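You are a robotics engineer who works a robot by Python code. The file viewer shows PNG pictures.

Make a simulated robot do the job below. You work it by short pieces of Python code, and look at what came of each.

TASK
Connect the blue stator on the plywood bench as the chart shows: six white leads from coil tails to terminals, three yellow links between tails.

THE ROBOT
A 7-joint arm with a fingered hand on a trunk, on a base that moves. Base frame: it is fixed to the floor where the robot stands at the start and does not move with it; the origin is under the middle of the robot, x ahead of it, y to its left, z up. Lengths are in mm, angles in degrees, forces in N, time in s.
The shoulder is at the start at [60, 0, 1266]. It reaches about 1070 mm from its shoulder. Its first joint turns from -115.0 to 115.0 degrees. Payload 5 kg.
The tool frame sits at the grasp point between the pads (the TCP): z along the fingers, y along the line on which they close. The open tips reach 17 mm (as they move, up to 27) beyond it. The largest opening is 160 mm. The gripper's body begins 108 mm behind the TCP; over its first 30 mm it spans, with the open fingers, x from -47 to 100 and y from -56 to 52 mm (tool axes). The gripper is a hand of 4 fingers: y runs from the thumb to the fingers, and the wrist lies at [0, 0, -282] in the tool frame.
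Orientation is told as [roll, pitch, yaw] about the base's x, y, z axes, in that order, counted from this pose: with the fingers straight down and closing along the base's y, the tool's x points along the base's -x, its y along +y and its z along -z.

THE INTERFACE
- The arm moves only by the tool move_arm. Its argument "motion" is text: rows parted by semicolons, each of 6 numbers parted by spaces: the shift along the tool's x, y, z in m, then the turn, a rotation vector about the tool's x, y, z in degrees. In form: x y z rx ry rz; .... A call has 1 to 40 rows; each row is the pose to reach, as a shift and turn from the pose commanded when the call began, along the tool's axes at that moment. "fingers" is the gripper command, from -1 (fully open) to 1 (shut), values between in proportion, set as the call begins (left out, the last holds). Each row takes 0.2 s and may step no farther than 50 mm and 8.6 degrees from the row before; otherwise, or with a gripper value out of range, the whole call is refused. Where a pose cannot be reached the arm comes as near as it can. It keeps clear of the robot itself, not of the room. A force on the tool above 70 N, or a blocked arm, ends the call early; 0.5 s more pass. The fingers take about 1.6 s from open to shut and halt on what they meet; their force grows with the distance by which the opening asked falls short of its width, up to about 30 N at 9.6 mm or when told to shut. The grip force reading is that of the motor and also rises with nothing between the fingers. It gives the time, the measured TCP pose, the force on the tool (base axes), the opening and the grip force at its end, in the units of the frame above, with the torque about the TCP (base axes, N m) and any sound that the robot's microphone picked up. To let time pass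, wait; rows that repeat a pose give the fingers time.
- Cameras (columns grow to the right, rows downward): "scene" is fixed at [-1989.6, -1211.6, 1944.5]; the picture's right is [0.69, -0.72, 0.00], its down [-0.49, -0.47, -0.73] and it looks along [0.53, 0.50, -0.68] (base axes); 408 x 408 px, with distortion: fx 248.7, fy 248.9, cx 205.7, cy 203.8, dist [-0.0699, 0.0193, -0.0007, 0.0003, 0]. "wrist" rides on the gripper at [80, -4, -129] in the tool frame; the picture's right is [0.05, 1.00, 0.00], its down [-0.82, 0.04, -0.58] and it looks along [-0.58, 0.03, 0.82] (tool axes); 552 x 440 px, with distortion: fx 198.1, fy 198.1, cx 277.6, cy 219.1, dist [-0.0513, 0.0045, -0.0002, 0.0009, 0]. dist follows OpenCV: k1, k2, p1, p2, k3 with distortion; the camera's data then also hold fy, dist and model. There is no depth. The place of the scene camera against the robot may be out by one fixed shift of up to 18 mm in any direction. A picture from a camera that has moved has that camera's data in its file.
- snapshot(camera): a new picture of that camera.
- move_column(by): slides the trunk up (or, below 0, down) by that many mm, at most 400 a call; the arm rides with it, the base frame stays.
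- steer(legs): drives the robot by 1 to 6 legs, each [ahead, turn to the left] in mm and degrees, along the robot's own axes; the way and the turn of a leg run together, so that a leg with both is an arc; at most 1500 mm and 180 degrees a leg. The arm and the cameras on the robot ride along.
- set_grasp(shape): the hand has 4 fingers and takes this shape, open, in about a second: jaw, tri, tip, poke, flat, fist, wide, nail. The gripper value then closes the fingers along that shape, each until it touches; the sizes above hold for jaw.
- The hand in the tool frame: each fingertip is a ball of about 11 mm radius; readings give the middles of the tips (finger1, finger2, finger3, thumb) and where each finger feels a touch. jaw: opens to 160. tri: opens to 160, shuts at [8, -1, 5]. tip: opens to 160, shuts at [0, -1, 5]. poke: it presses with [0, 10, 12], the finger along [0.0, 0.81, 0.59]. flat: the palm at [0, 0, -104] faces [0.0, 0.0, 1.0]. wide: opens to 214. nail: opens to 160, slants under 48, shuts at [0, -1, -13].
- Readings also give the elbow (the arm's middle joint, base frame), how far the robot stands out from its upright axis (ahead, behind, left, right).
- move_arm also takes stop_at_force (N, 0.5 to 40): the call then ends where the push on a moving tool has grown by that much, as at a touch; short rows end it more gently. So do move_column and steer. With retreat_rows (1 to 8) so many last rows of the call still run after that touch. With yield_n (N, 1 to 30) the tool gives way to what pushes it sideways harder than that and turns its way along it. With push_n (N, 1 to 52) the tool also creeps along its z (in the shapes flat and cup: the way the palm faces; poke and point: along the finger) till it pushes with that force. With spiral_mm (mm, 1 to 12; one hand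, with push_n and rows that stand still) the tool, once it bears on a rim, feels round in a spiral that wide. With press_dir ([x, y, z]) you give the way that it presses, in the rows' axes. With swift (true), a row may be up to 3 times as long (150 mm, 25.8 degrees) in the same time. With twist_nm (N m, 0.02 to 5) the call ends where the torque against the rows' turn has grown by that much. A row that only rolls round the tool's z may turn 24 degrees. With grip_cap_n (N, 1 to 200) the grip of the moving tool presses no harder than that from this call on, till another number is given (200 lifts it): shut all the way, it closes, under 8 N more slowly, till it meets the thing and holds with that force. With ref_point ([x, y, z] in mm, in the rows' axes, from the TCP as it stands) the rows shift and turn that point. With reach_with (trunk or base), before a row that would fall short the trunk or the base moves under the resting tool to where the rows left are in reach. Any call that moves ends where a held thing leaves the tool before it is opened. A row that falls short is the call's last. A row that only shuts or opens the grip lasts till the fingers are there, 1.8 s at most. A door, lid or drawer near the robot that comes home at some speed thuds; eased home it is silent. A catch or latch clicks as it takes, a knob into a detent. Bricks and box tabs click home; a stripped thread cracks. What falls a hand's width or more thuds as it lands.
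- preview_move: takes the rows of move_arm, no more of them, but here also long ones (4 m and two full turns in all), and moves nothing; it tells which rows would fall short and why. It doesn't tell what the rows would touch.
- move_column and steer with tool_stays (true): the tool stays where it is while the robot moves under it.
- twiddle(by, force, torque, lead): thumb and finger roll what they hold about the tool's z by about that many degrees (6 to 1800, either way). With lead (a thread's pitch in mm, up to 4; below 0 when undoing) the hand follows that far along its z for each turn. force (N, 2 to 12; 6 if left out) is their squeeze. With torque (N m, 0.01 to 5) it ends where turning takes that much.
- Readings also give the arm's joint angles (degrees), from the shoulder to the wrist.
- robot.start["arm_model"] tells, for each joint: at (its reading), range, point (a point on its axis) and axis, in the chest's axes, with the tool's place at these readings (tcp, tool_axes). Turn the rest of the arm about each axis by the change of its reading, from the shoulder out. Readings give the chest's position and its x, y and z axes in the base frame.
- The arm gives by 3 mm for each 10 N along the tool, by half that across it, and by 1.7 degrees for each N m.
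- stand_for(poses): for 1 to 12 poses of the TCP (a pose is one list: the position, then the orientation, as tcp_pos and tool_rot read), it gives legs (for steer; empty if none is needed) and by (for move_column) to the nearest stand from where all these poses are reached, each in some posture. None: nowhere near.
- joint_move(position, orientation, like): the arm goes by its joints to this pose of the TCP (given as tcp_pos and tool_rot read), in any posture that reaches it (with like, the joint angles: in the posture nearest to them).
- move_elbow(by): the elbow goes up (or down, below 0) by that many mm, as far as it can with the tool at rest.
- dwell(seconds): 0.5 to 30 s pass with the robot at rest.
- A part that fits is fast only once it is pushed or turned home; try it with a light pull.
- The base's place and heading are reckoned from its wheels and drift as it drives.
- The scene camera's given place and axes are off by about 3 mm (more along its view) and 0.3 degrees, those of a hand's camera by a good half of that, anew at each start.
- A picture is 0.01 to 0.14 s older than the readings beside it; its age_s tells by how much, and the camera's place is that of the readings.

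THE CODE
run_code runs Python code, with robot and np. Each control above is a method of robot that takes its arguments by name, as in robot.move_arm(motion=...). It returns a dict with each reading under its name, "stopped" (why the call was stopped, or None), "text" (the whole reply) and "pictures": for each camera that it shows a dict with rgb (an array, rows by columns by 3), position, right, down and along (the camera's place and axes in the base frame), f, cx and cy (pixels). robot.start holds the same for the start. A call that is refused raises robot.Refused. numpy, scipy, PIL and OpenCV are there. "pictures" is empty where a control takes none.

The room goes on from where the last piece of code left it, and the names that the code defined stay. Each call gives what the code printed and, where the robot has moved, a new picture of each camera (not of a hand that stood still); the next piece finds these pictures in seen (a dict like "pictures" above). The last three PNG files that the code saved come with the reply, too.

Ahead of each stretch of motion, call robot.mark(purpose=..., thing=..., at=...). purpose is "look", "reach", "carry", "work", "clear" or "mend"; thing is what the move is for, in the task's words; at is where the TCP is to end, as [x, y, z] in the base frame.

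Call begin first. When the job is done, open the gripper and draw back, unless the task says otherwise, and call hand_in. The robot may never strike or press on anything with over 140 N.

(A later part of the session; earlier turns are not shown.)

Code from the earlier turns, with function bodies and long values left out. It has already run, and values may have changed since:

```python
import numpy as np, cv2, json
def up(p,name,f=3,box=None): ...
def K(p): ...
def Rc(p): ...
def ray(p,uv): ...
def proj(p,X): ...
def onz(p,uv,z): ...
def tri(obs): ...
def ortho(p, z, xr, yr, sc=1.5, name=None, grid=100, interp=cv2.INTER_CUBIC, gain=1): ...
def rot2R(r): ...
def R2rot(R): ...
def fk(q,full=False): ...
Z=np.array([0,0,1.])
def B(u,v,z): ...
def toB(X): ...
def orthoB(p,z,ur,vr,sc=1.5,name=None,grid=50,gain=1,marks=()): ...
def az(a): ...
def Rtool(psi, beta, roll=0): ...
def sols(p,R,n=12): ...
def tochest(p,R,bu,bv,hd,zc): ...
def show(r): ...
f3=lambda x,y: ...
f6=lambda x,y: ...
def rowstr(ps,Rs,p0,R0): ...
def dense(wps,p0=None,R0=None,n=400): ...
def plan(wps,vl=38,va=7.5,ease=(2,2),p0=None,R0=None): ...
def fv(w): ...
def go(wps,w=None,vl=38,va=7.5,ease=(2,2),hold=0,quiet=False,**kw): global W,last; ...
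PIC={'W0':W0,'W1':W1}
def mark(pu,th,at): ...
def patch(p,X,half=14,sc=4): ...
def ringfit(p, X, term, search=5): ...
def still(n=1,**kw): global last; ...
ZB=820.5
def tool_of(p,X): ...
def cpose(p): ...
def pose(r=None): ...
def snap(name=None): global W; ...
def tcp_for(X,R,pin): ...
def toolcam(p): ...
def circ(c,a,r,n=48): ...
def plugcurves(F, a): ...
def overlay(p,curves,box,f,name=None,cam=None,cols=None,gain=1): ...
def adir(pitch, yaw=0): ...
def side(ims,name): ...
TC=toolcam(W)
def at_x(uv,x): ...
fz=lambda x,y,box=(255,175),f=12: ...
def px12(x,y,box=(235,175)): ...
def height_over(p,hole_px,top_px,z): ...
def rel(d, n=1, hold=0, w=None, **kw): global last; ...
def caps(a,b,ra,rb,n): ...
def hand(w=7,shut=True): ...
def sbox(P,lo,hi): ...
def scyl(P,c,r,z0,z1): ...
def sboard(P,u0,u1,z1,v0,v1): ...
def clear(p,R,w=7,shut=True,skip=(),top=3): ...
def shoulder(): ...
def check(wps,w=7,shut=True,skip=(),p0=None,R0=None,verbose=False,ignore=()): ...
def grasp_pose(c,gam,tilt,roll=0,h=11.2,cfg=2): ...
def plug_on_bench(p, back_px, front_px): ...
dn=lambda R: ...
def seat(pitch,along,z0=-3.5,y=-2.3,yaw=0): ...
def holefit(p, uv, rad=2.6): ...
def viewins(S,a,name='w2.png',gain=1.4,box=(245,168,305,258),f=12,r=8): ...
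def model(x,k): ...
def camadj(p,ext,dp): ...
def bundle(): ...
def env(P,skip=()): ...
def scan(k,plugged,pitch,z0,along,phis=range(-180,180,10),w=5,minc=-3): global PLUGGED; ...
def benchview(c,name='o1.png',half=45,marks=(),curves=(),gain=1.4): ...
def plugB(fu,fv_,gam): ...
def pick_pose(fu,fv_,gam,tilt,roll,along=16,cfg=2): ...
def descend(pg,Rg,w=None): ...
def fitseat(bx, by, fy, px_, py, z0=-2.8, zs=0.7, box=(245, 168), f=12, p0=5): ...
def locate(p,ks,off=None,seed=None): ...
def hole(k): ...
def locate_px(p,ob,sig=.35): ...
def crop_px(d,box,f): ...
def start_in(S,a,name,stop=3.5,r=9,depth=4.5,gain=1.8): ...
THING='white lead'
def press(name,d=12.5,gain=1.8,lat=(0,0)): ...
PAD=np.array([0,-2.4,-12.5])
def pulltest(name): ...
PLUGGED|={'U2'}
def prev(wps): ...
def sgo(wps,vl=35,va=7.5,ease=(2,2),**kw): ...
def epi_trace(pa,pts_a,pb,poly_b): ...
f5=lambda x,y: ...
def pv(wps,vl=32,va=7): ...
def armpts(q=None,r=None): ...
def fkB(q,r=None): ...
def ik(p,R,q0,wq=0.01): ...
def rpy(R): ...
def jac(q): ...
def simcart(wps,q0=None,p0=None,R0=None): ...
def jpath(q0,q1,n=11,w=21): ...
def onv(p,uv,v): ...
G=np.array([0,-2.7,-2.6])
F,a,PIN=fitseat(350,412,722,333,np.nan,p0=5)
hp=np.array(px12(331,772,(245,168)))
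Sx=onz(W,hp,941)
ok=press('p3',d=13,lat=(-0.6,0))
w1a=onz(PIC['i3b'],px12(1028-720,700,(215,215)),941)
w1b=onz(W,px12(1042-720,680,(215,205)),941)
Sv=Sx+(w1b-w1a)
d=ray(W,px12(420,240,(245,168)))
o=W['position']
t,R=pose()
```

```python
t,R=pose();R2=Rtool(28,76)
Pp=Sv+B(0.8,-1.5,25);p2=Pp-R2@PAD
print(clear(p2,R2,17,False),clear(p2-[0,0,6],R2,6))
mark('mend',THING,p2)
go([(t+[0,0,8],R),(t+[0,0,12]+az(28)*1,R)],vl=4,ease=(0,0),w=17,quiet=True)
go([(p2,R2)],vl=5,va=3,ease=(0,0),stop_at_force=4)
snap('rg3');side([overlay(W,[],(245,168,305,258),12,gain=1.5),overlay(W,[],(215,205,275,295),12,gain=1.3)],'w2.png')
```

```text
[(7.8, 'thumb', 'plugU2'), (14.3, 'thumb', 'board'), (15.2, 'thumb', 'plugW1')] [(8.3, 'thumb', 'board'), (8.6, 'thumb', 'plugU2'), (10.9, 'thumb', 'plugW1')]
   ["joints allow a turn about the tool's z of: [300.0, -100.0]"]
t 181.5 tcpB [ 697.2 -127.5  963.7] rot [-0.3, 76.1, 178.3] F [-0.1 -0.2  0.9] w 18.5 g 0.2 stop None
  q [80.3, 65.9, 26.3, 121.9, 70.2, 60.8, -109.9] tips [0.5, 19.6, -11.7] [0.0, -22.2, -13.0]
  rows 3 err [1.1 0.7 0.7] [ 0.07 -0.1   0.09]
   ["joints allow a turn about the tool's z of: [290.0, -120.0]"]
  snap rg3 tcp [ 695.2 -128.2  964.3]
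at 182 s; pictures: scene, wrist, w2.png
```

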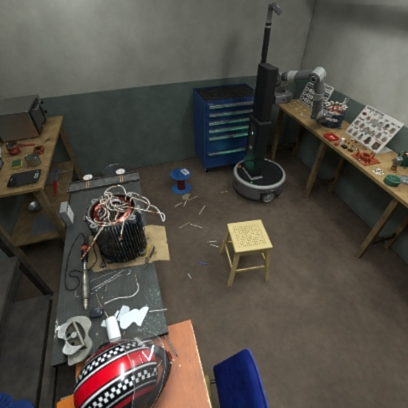

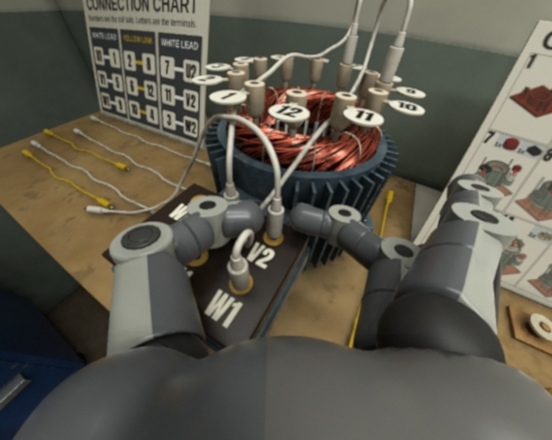

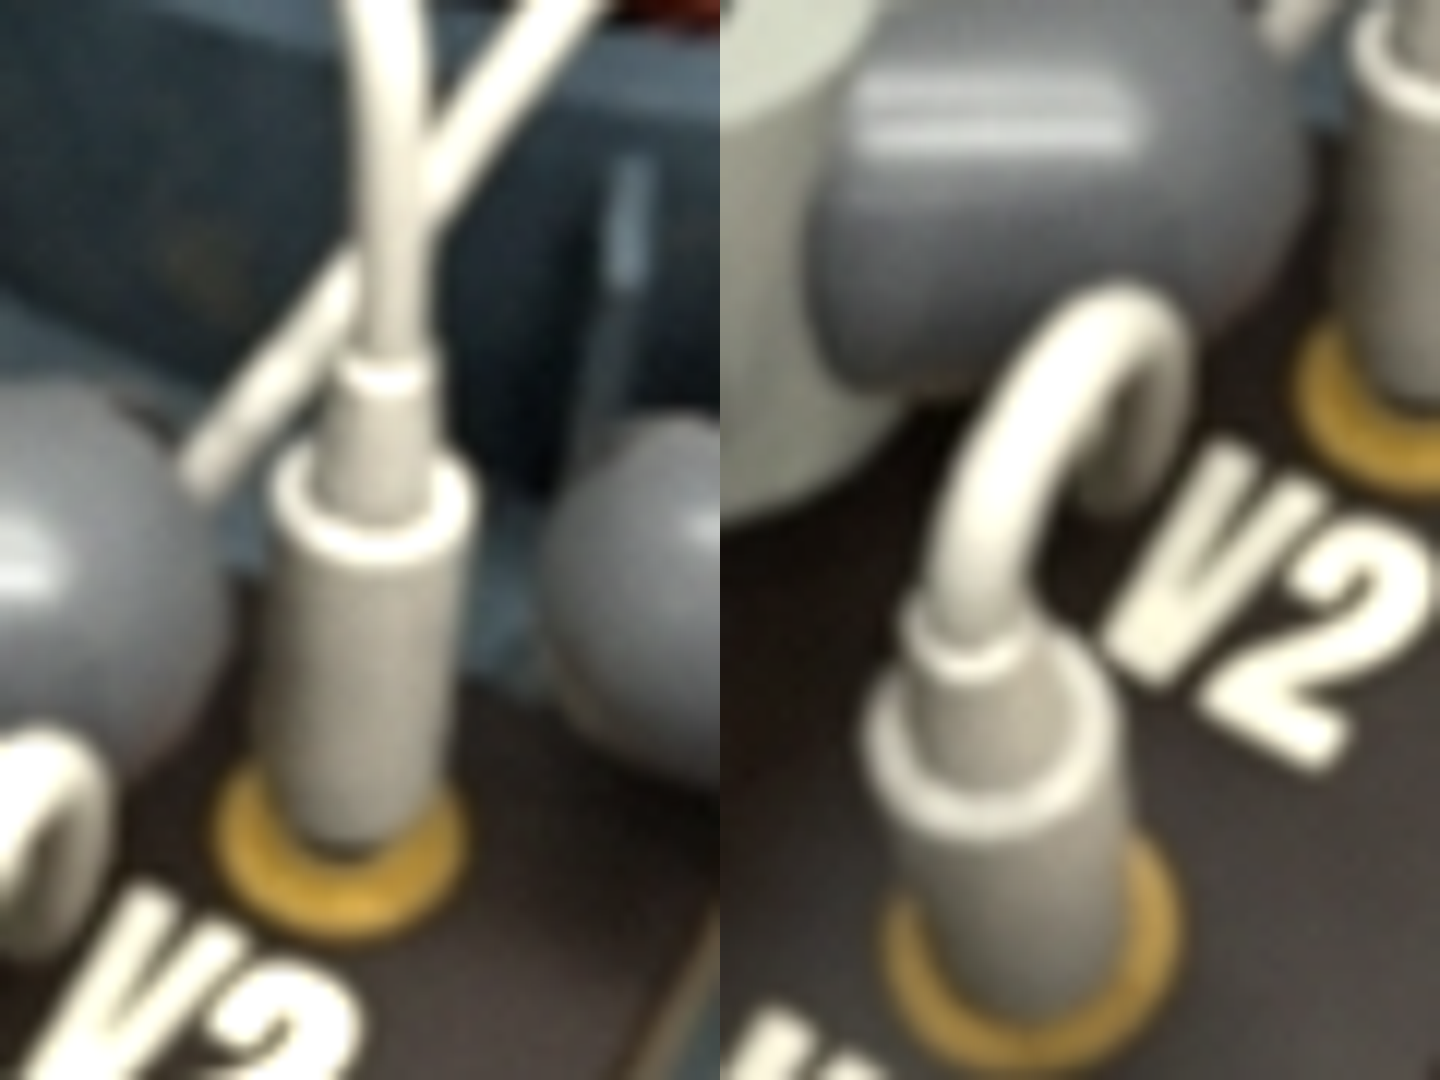

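```python
mark('work',THING,pose()[0]-[0,0,5])
still(2,fingers=1,grip_cap_n=25)
r=rel(B(0,0,-10),6,hold=2,stop_at_force=16)
snap('p3b');side([overlay(W,[],(245,168,305,258),12,gain=1.5),overlay(W,[],(215,205,275,295),12,gain=1.3)],'w2.png')
```

```text
t 183.0 tcpB [ 697.4 -127.4  963.7] rot [-0.2, 76.2, 178.4] F [-0.4  1.6 -0.4] w 4.5 g 25.1 stop None
  q [80.3, 66.0, 26.3, 121.8, 70.1, 60.8, -109.9] tips [0.5, 11.7, -12.7] [-0.1, -16.6, -14.1]
   ['touch: [-, [-0.1, 4.7, -11.0], -, [-0.5, -7.0, -11.0]]']
t 184.8 tcpB [ 695.3 -127.9  958.2] rot [0.0, 76.3, 178.5] F [-0.8 -1.5 12. ] w 4.5 g 25.4 stop None
  q [80.2, 66.8, 26.1, 121.4, 70.2, 60.9, -110.4] tips [0.5, 11.7, -12.7] [-0.1, -16.6, -14.1]
   ['mean force: [-1.38, 0.0, 12.58]', 'touch: [-, [0.2, 3.6, -10.7], -, [1.6, -7.8, -10.8]]', 'heard: snap']
  snap p3b tcp [ 694.6 -127.8  957.8]
at 185 s; pictures: scene, wrist, w2.png
```

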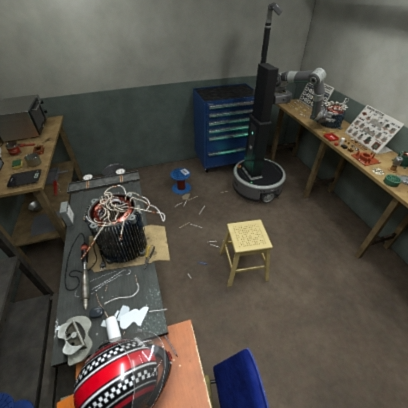

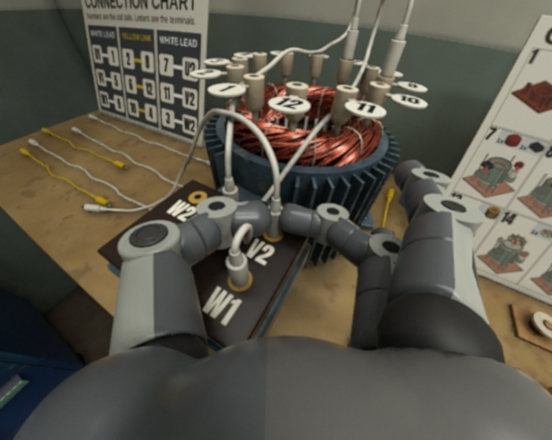

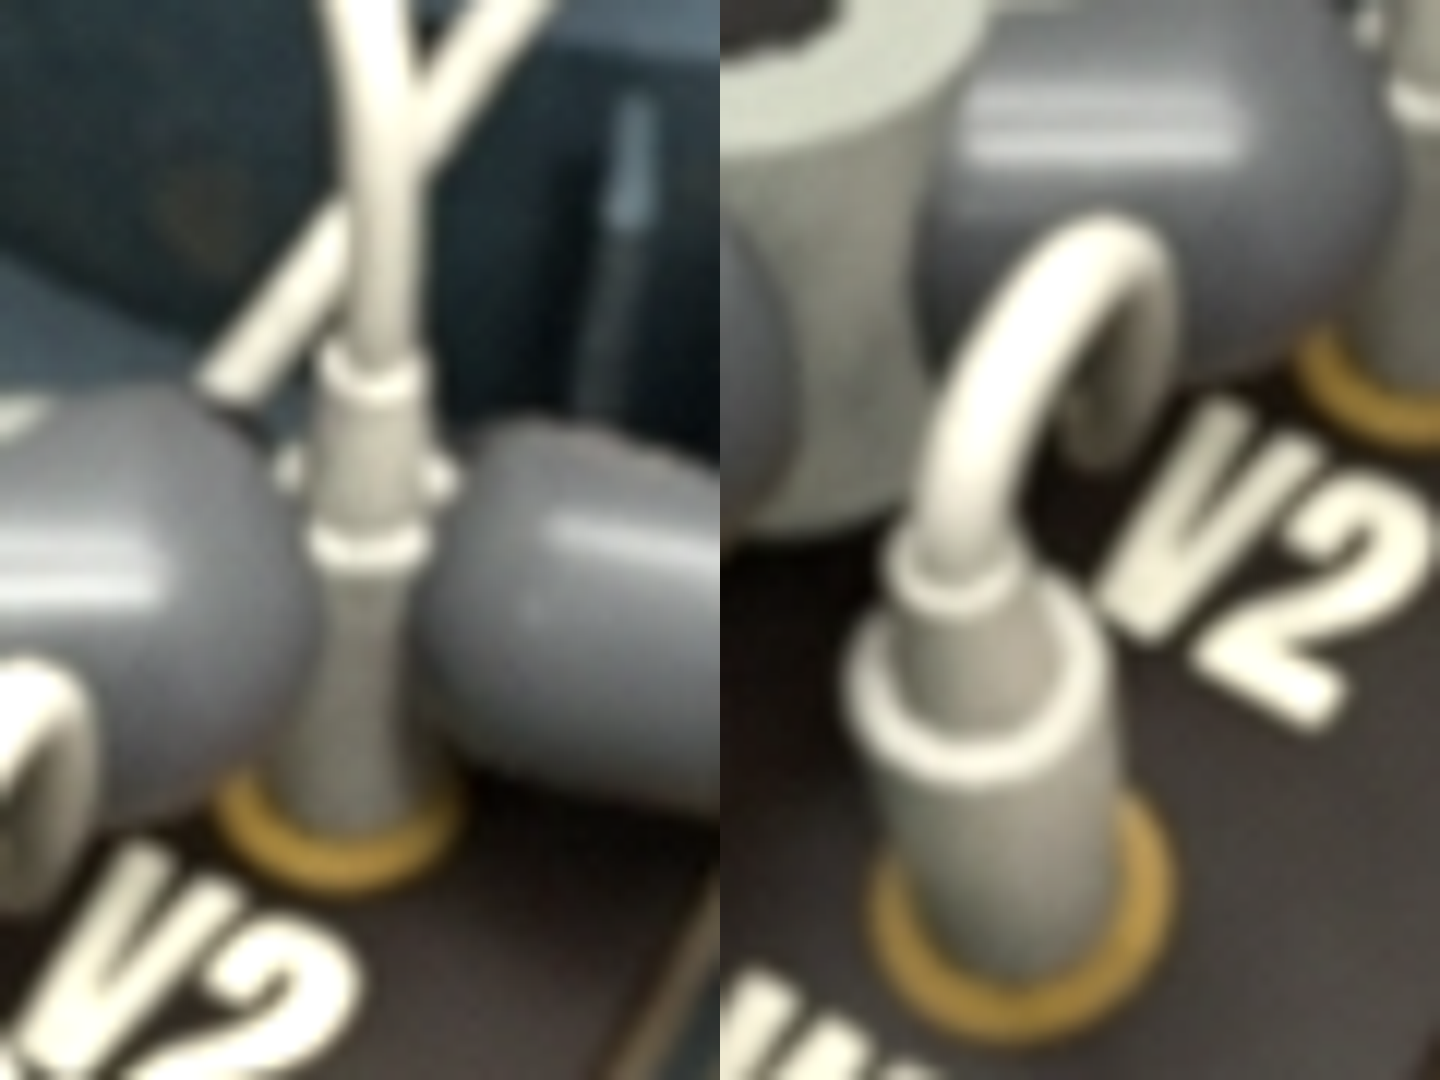

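```python
r=rel(B(0,0,4.3),2,hold=2)
snap('q3')
im=orthoB(W,ZB+5.7,(560,800),(40,340),4,None,grid=20,gain=1.4);im.save('o1.png')
up(W,'w1.png',8,(40,160,200,240))
```

```text
t 185.7 tcpB [ 695.1 -128.1  958.6] rot [-0.1, 76.3, 178.5] F [ 0.7 -0.1  4.6] w 4.4 g 24.7 stop None
  q [80.2, 66.6, 26.1, 121.5, 70.1, 60.9, -110.3] tips [0.5, 11.7, -12.7] [-0.1, -16.6, -14.1]
   ['mean force: [-0.51, 0.28, 4.39]', 'touch: [-, [-0.1, 3.6, -10.8], -, [0.8, -7.0, -10.3]]']
  snap q3 tcp [ 694.3 -127.9  958.2]
at 186 s; pictures: scene, wrist, o1.png, w1.png
```

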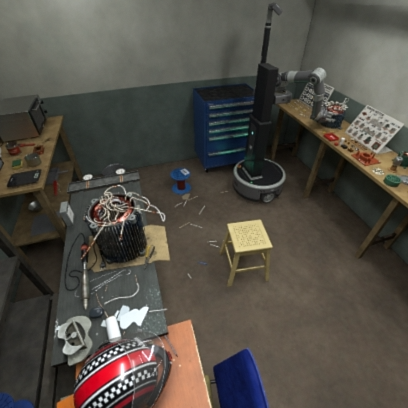

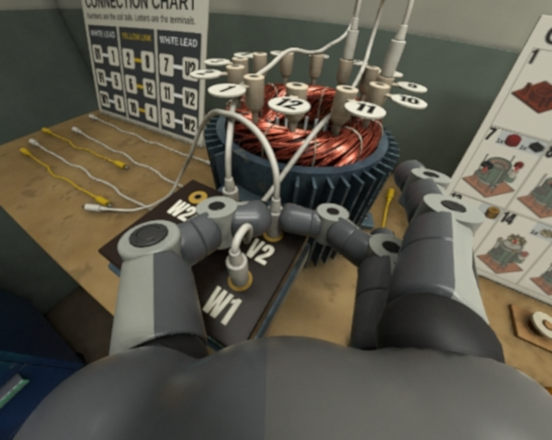

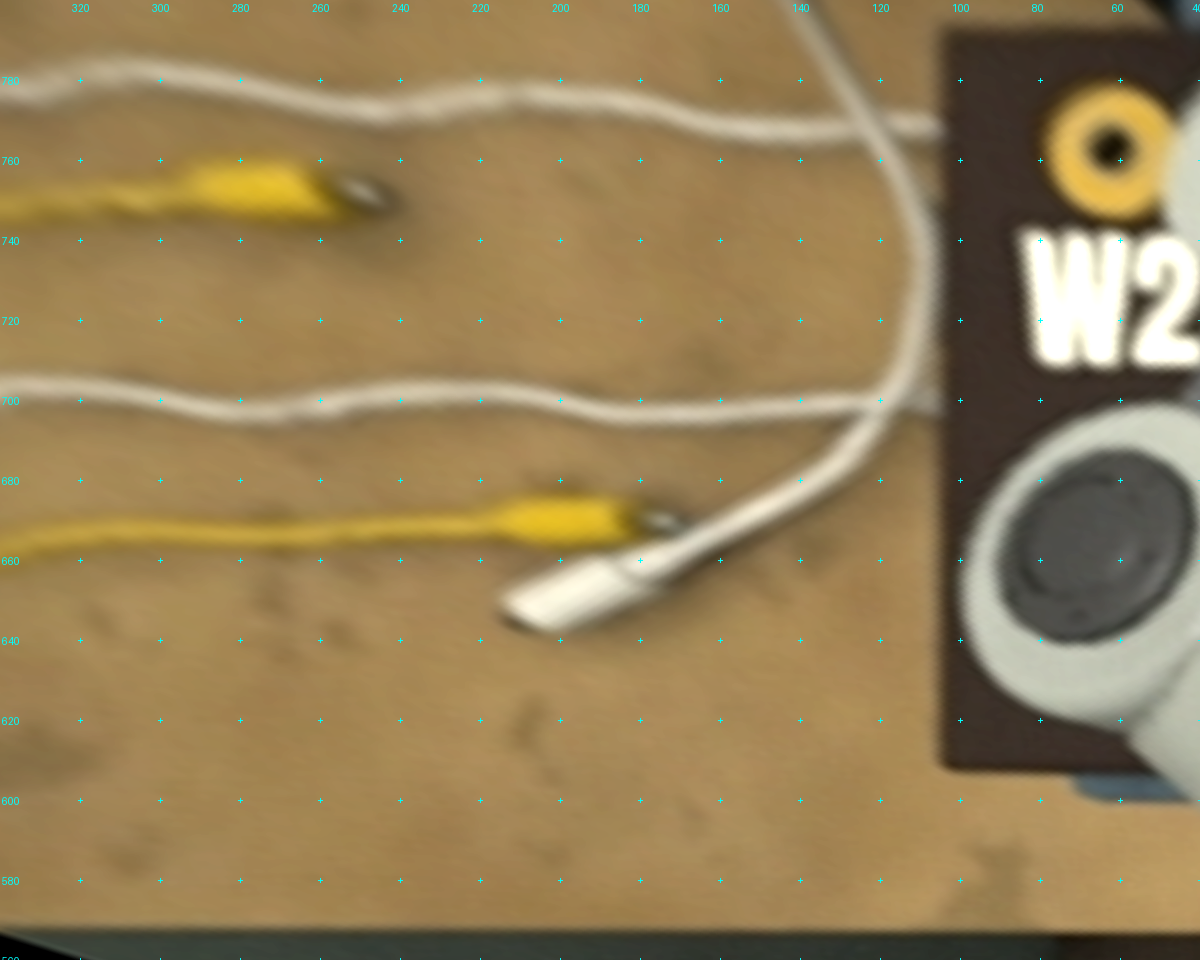

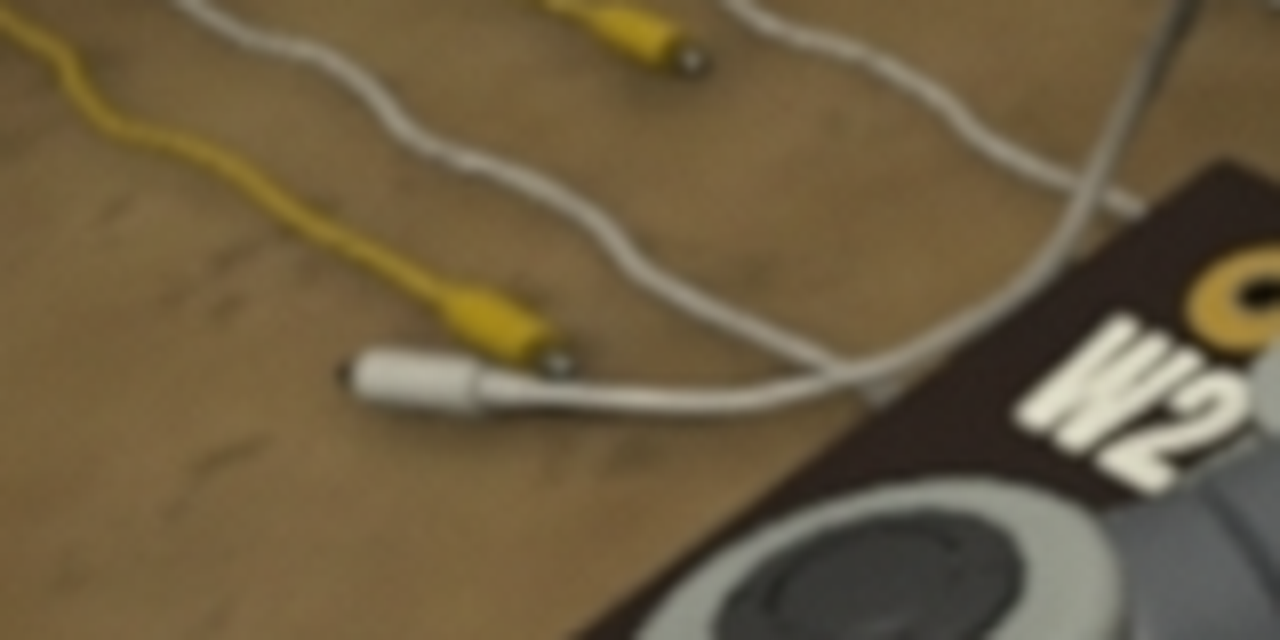

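```python
r=rel(B(0,0,3.2),2,hold=2)
if 'pop' not in r['text']:
    PLUGGED.add('V2')
    t,R=pose();pe=t+[0,0,95]-az(28)*50
    mark('clear',THING,pe)
    rel(B(0,0,-0.5),1,hold=0,w=19)
    wp=[(t+[0,0,34]-az(28)*4,R),(t+[0,0,58]-az(28)*32,Rtool(28,70)),(pe,Rtool(22,55))]
    print(pv(wp));sgo(wp,vl=20,va=5,ease=(1,1))
    snap('r3');up(W,'w1.png',2)
```

```text
t 186.6 tcpB [ 695.7 -128.8  959.7] rot [-0.4, 76.3, 178.2] F [-2.8  1.3  0.2] w 3.8 g 25.2 stop None
  q [80.2, 66.5, 26.1, 121.4, 70.0, 60.9, -110.0] tips [0.5, 11.7, -12.7] [-0.1, -16.6, -14.1]
   ['mean force: [-0.49, 2.86, 0.17]', 'touch: [-, [-0.2, 3.9, -11.1], -, [0.2, -7.0, -11.3]]']
t 187.9 tcpB [ 696.9 -128.9  960.8] rot [0.0, 76.1, 178.4] F [-0.4  0.   0.4] w 20.2 g 0.0 stop None
  q [80.2, 66.4, 26.1, 121.4, 70.0, 60.9, -110.0] tips [-0.2, 20.0, -12.3] [0.5, -22.1, -14.0]
   []
(7, 'every row is in reach')
t 189.9 tcpB [ 651.3 -151.5 1055. ] rot [-0.1, 55.1, 172.4] F [-0.5 -0.1 -0.4] w 19.8 g 0.1 stop None
  q [75.7, 31.0, 23.5, 137.0, 77.9, 48.4, -85.8] tips [-0.2, 20.0, -12.3] [0.5, -22.1, -14.0]
  rows 8 err [-0.2  0.8  0.3] [ 0.04 -0.11 -0.02]
   ["joints allow a turn about the tool's z of: [260.0, -130.0]"]
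  snap r3 tcp [ 648.9 -150.7 1054. ]
at 190 s; pictures: scene, wrist, w1.png
```

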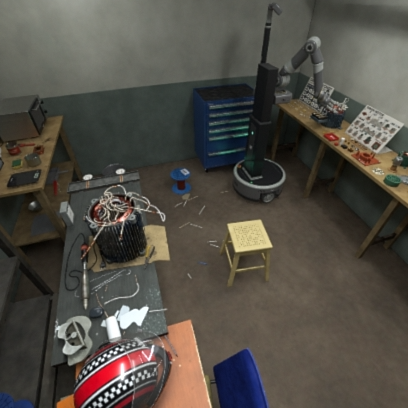

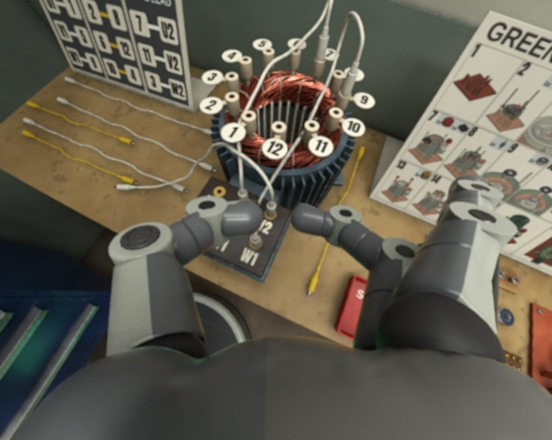

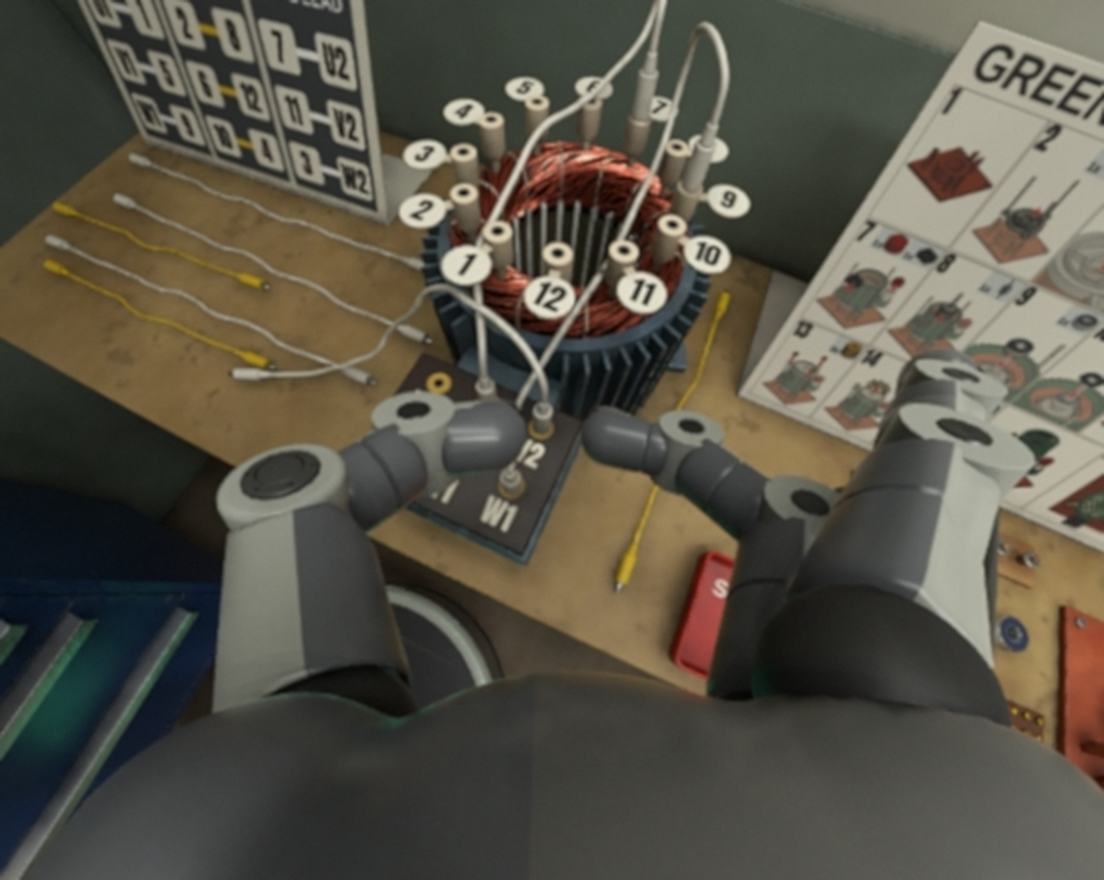

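```python
cA=[(x/2-.25,y/2-.25) for x,y in [(545,380),(530,350),(500,318),(465,295),(435,287),(415,300),(398,322),(380,350),(350,364),(320,372),(290,376),(258,374),(235,373)]]
cB=[(277,198),(276,170),(270,145),(258,125),(240,113),(220,110),(207,118),(198,140),(187,165),(174,190),(160,200),(144,207),(125,210),(100,208),(83,206.5)]
X=epi_trace(W,cA,PIC['q3'],cB)
im=orthoB(W,ZB+5.7,(560,800),(20,320),4,None,grid=20,gain=1.2);im.save('o1.png')
```

```text
[ 714. -118.  948.] 1.3 | [ 698. -116. 1008.] 0.0 | [ 705.  -95. 1015.] 0.1 | [ 713.  -68. 1011.] 0.3 | [725. -36. 989.] 0.0 | [731.  -8. 956.] 0.7 | [727.  18. 921.] 0.7 | [711.  43. 883.] 1.1 | [696.  78. 857.] 1.0 | [681. 112. 841.] 0.4 | [666. 140. 838.] 0.0 | [657. 185. 824.] 0.9 | [649. 214. 819.] 0.9 |
at 190 s; pictures: o1.png
```

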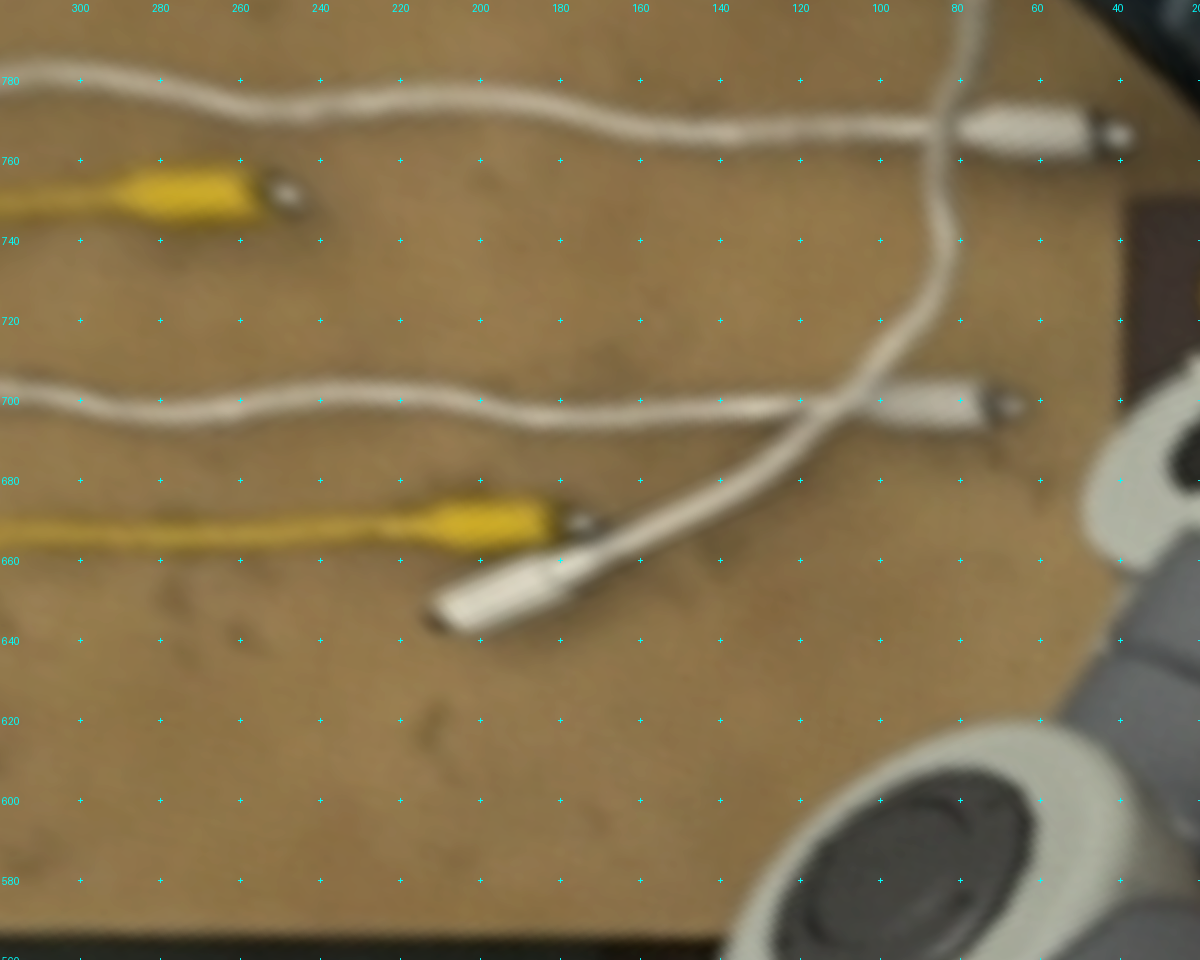

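```python
Rk=Rtool(-68,-12,-1);pk=B(668,148,825)
wp=[(B(635,-30,1085),Rtool(-8,22)),(B(660,135,965),Rtool(-60,-8)),(pk+[0,0,42],Rk)]
check(wp,20,False);print(pv(wp));Q,em=simcart(wp);print(Q[::6].round(0),Q[-1].round(0),em)
mark('reach',THING,pk)
sgo(wp,vl=35,va=7,ease=(1,2))
snap('h3b');benchview((655,175),half=55);up(W,'w1.png',2)
```

```text
n 42 wrist dist 294 483 min at 8 [(38.9, 'f1', 'bench', 41), (50.7, 'cam', 'tags', 38), (52.6, 'cam', 'stator', 41), (65.3, 'cam', 'board', 41), (70.9, 'cam', 'box', 41)]
(20, 'every row is in reach')
[[ 74.  28.  24. 139.  81.  46. -84.]
 [ 65.  14.  27. 146.  95.  31. -65.]
 [ 57.   5.  34. 147.  84.  12. -19.]
 [ 21.   4.  12. 142.  -7.  16.  91.]
 [ 11.   9.  10. 136. -18.  26. 117.]
 [  4.  17.  10. 130. -17.  31. 132.]
 [  2.  26.  10. 124. -11.  35. 141.]
 [  3.  35.  11. 119.  -5.  35. 146.]
 [  5.  46.  12. 116.   1.  26. 148.]] [  6.  47.  12. 115.   1.  24. 148.] 2.975849038304632
t 195.2 tcpB [668.8 146.6 866.1] rot [-0.5, -12.1, 82.8] F [-0.3  0.4 -0.8] w 19.8 g 0.0 stop None
  q [3.2, 47.0, 9.2, 115.1, 6.9, 25.4, 142.7] tips [-0.2, 20.0, -12.3] [0.5, -22.1, -14.0]
  rows 20 err [ 0.8 -1.4 -0.9] [0.17 0.49 0.2 ]
   ["joints allow a turn about the tool's z of: [90.0, -360.0]"]
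  snap h3b tcp [668.6 145.6 866.8]
at 195 s; pictures: scene, wrist, o1.png, w1.png
```

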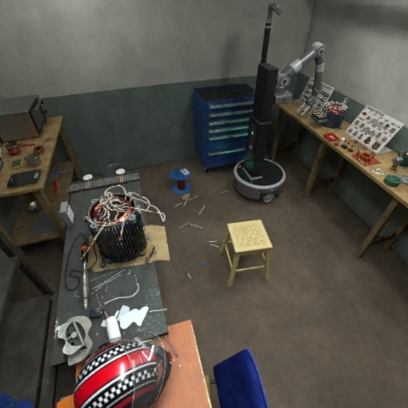

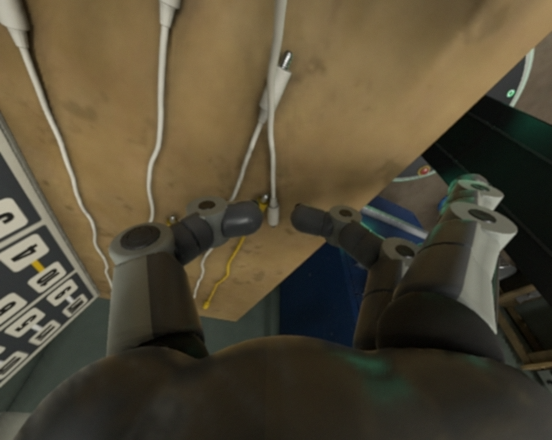

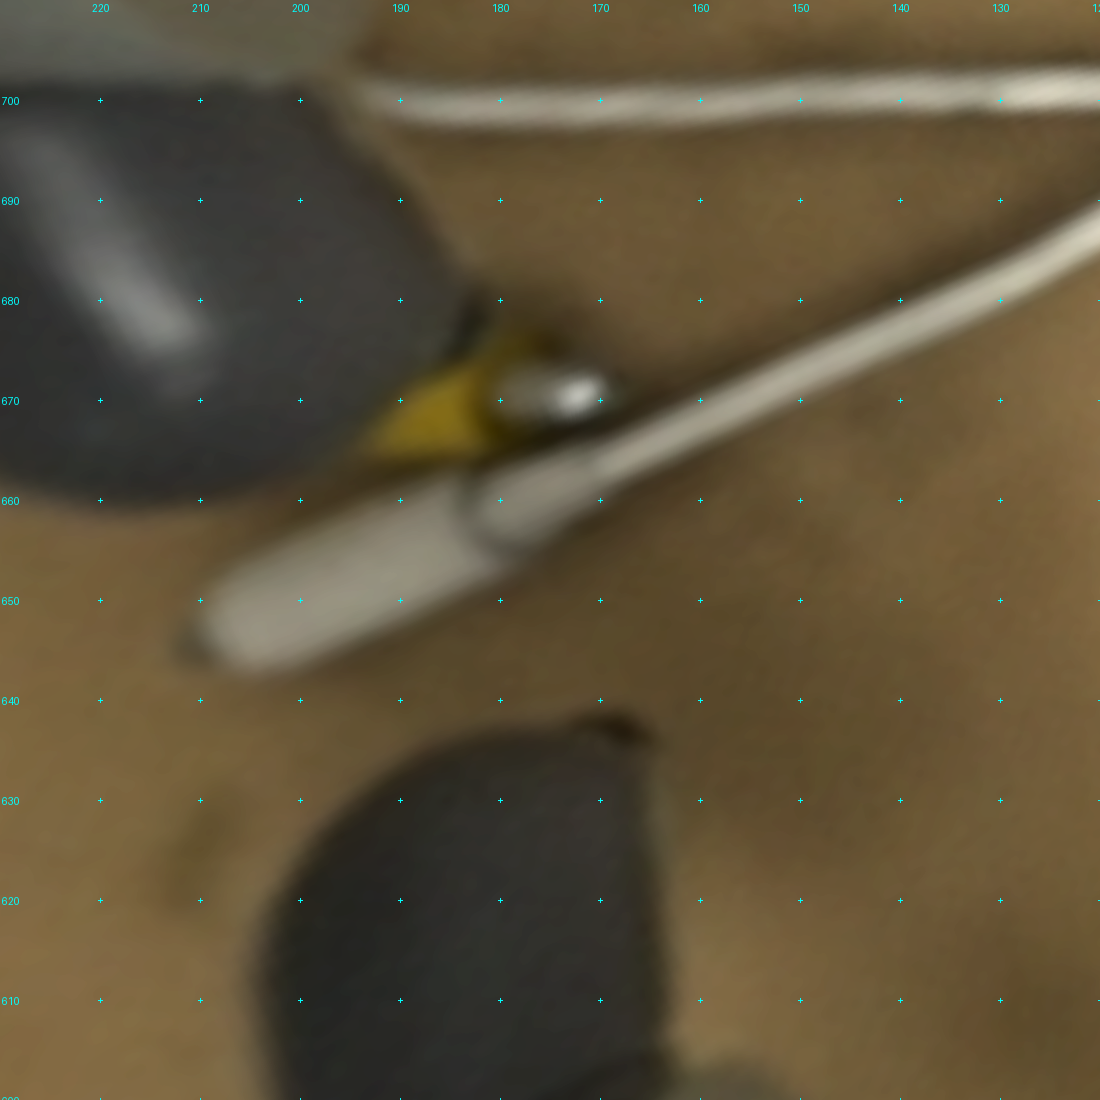

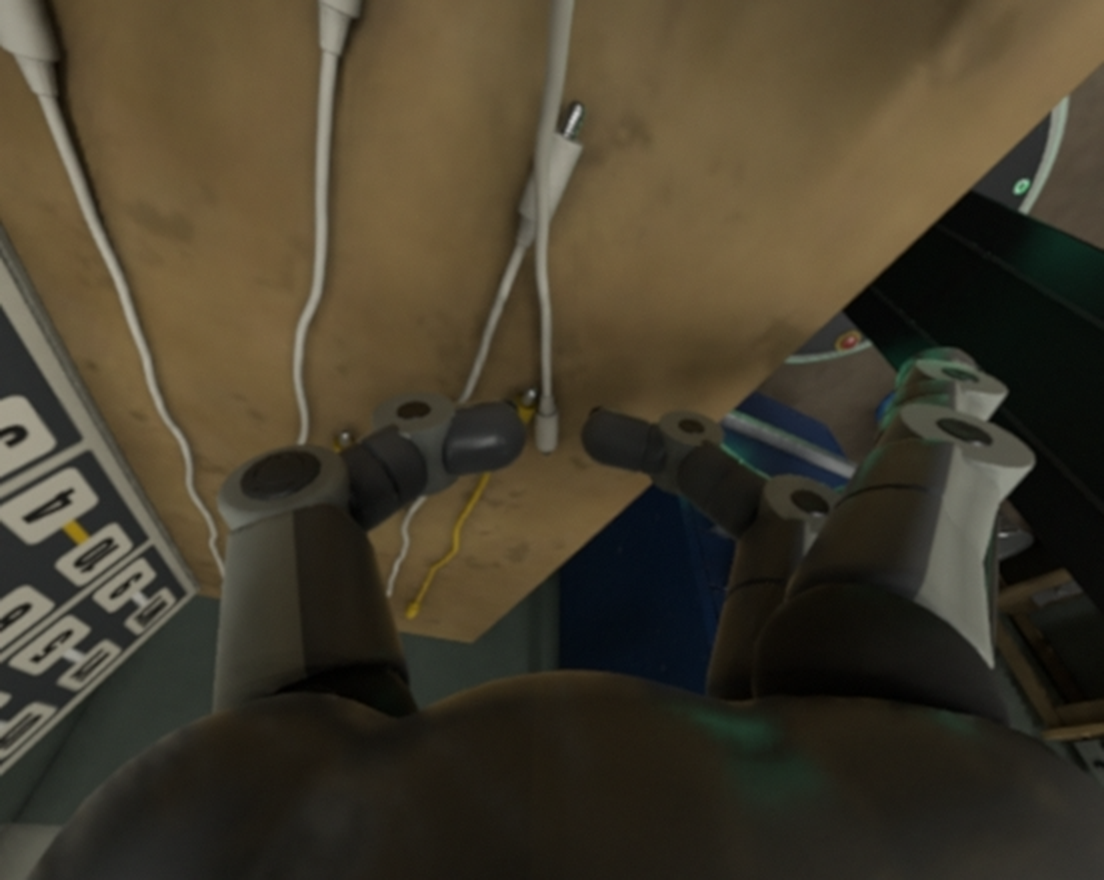

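```python
Rk=Rtool(-68,-12,1.5);pk=B(666,149,825)
print(clear(pk,Rk,20,False))
pe=pk+az(200)*54
mark('work',THING,pe)
go([(pk+[0,0,8],Rk),(pk+az(200)*3,Rk),(pk+az(200)*12,Rk),(pe,Rk)],vl=9,ease=(1,1),stop_at_force=6)
snap('k3');benchview((620,170),half=55,gain=1.8);up(W,'w1.png',2)
```

```text
[(2.3, 'f1', 'bench'), (53.2, 'cam', 'stator'), (57.1, 'cam', 'box')]
t 199.3 tcpB [615.3 131.2 824.8] rot [1.5, -11.9, 81.9] F [-0.4  0.9  0.1] w 19.8 g 0.1 stop None
  q [5.1, 50.8, 9.9, 120.9, 8.1, 16.6, 144.5] tips [-0.2, 20.0, -12.3] [0.5, -22.1, -14.0]
  rows 12 err [ 0.   0.6 -0.2] [-0.1  -0.02 -0.29]
   ["joints allow a turn about the tool's z of: [90.0, -360.0]"]
  snap k3 tcp [613.6 132.  824.6]
at 199 s; pictures: scene, wrist, o1.png, w1.png
```

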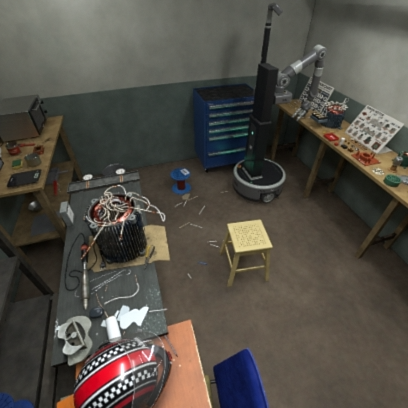

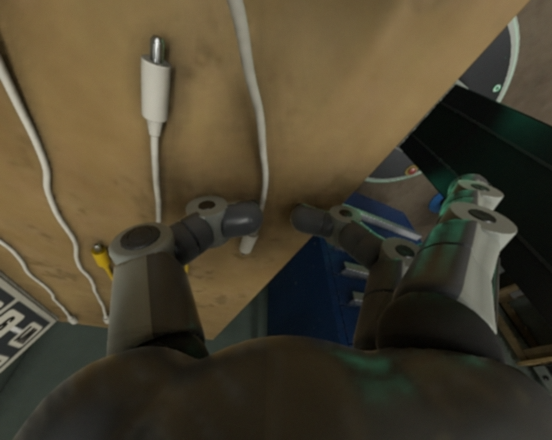

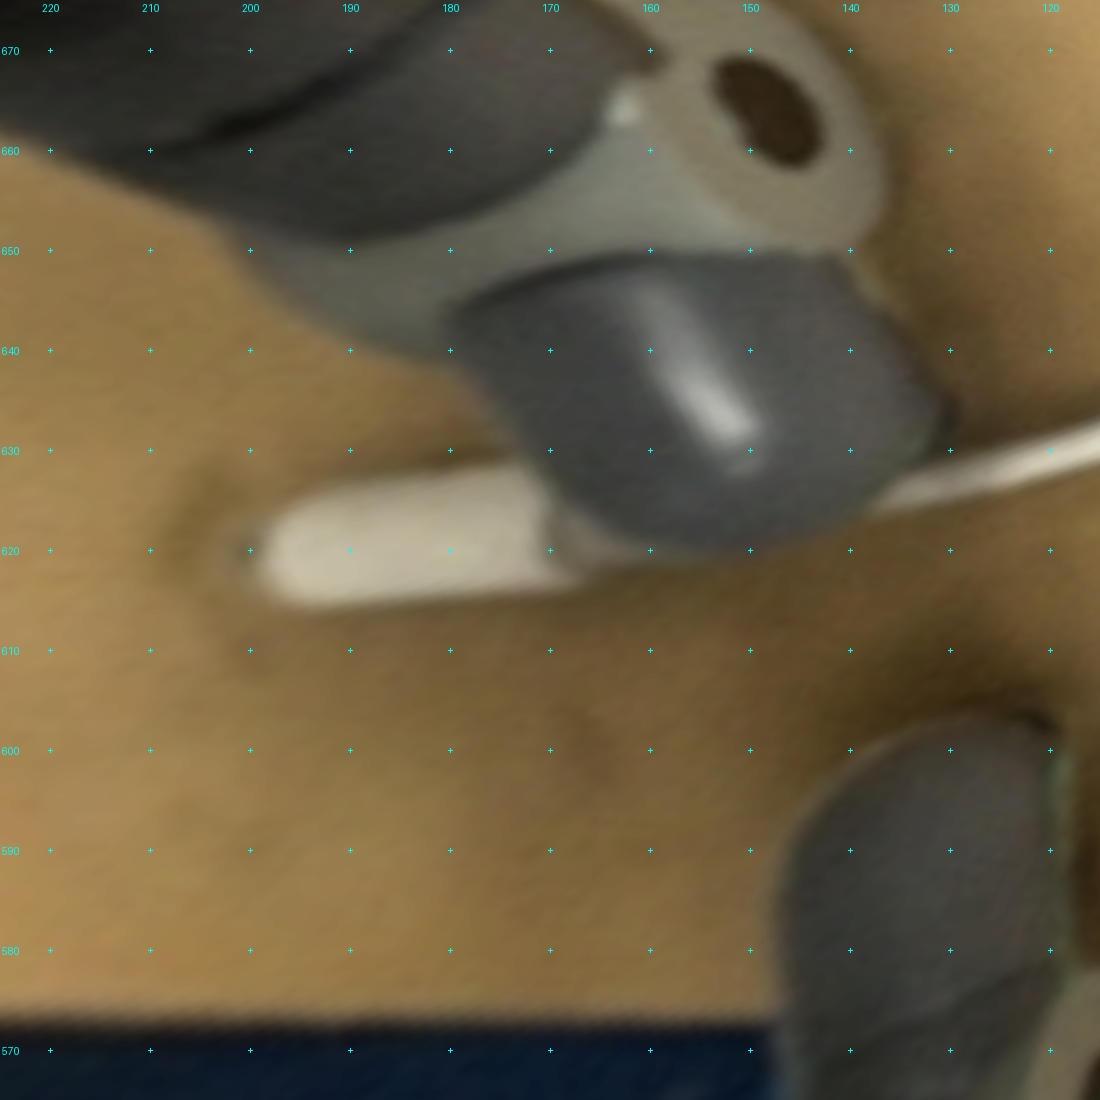

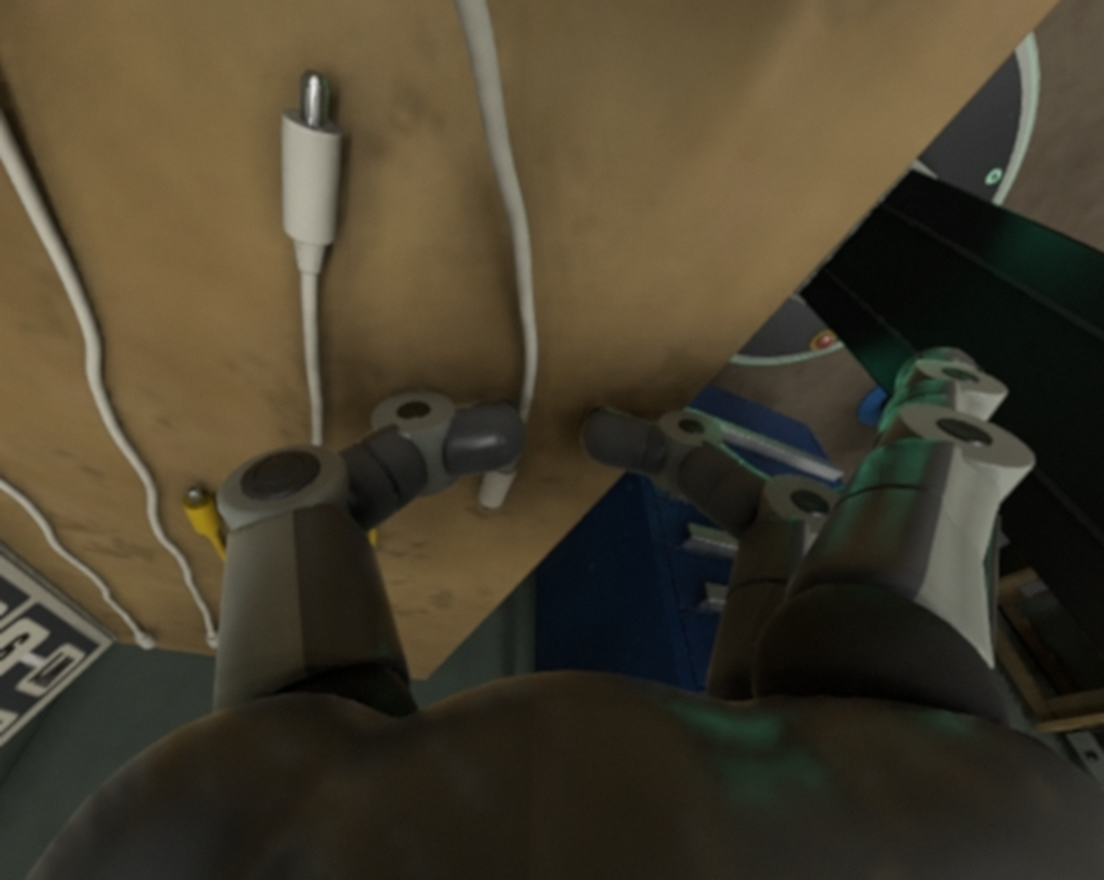

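```python
t,R=pose()
pg,Rg=pick_pose(615,190,92,20,0,14.5);pg=pg+B(-1.5,0,0)
wp=[(t+az(195)*6,Rk),(t+az(195)*6+B(0,10,14),Rtool(-75,-15,1)),(pg+[0,0,16],Rg)]
check(wp,20,False);print(pv(wp))
mark('reach',THING,pg)
sgo(wp,vl=10,va=4,ease=(0,1))
snap('h3c');benchview((625,180),half=55,gain=1.8,curves=plugB(615,190,92));up(W,'w1.png',2)
```

```text
n 8 wrist dist 429 447 min at 7 [(6.9, 'f2', 'bench', 0), (37.2, 'cam', 'box', 0), (39.7, 'cam', 'board', 1), (82.1, 'cam', 'stator', 0), (100.4, 'cam', 'plugU2', 0)]
(6, 'every row is in reach')
t 201.3 tcpB [611.9 175.  835.3] rot [-0.1, -20.1, 62.6] F [-0.2  0.4 -0.2] w 19.8 g 0.1 stop None
  q [17.1, 52.4, 22.2, 125.4, 22.5, 7.4, 149.6] tips [-0.2, 20.0, -12.3] [0.5, -22.1, -14.0]
  rows 8 err [-0.5 -1.5 -2.6] [ 0.05 -0.13  0.07]
   ["joints allow a turn about the tool's z of: [80.0, -360.0]"]
  snap h3c tcp [611.5 175.9 836.3]
at 201 s; pictures: scene, wrist, o1.png, w1.png
```

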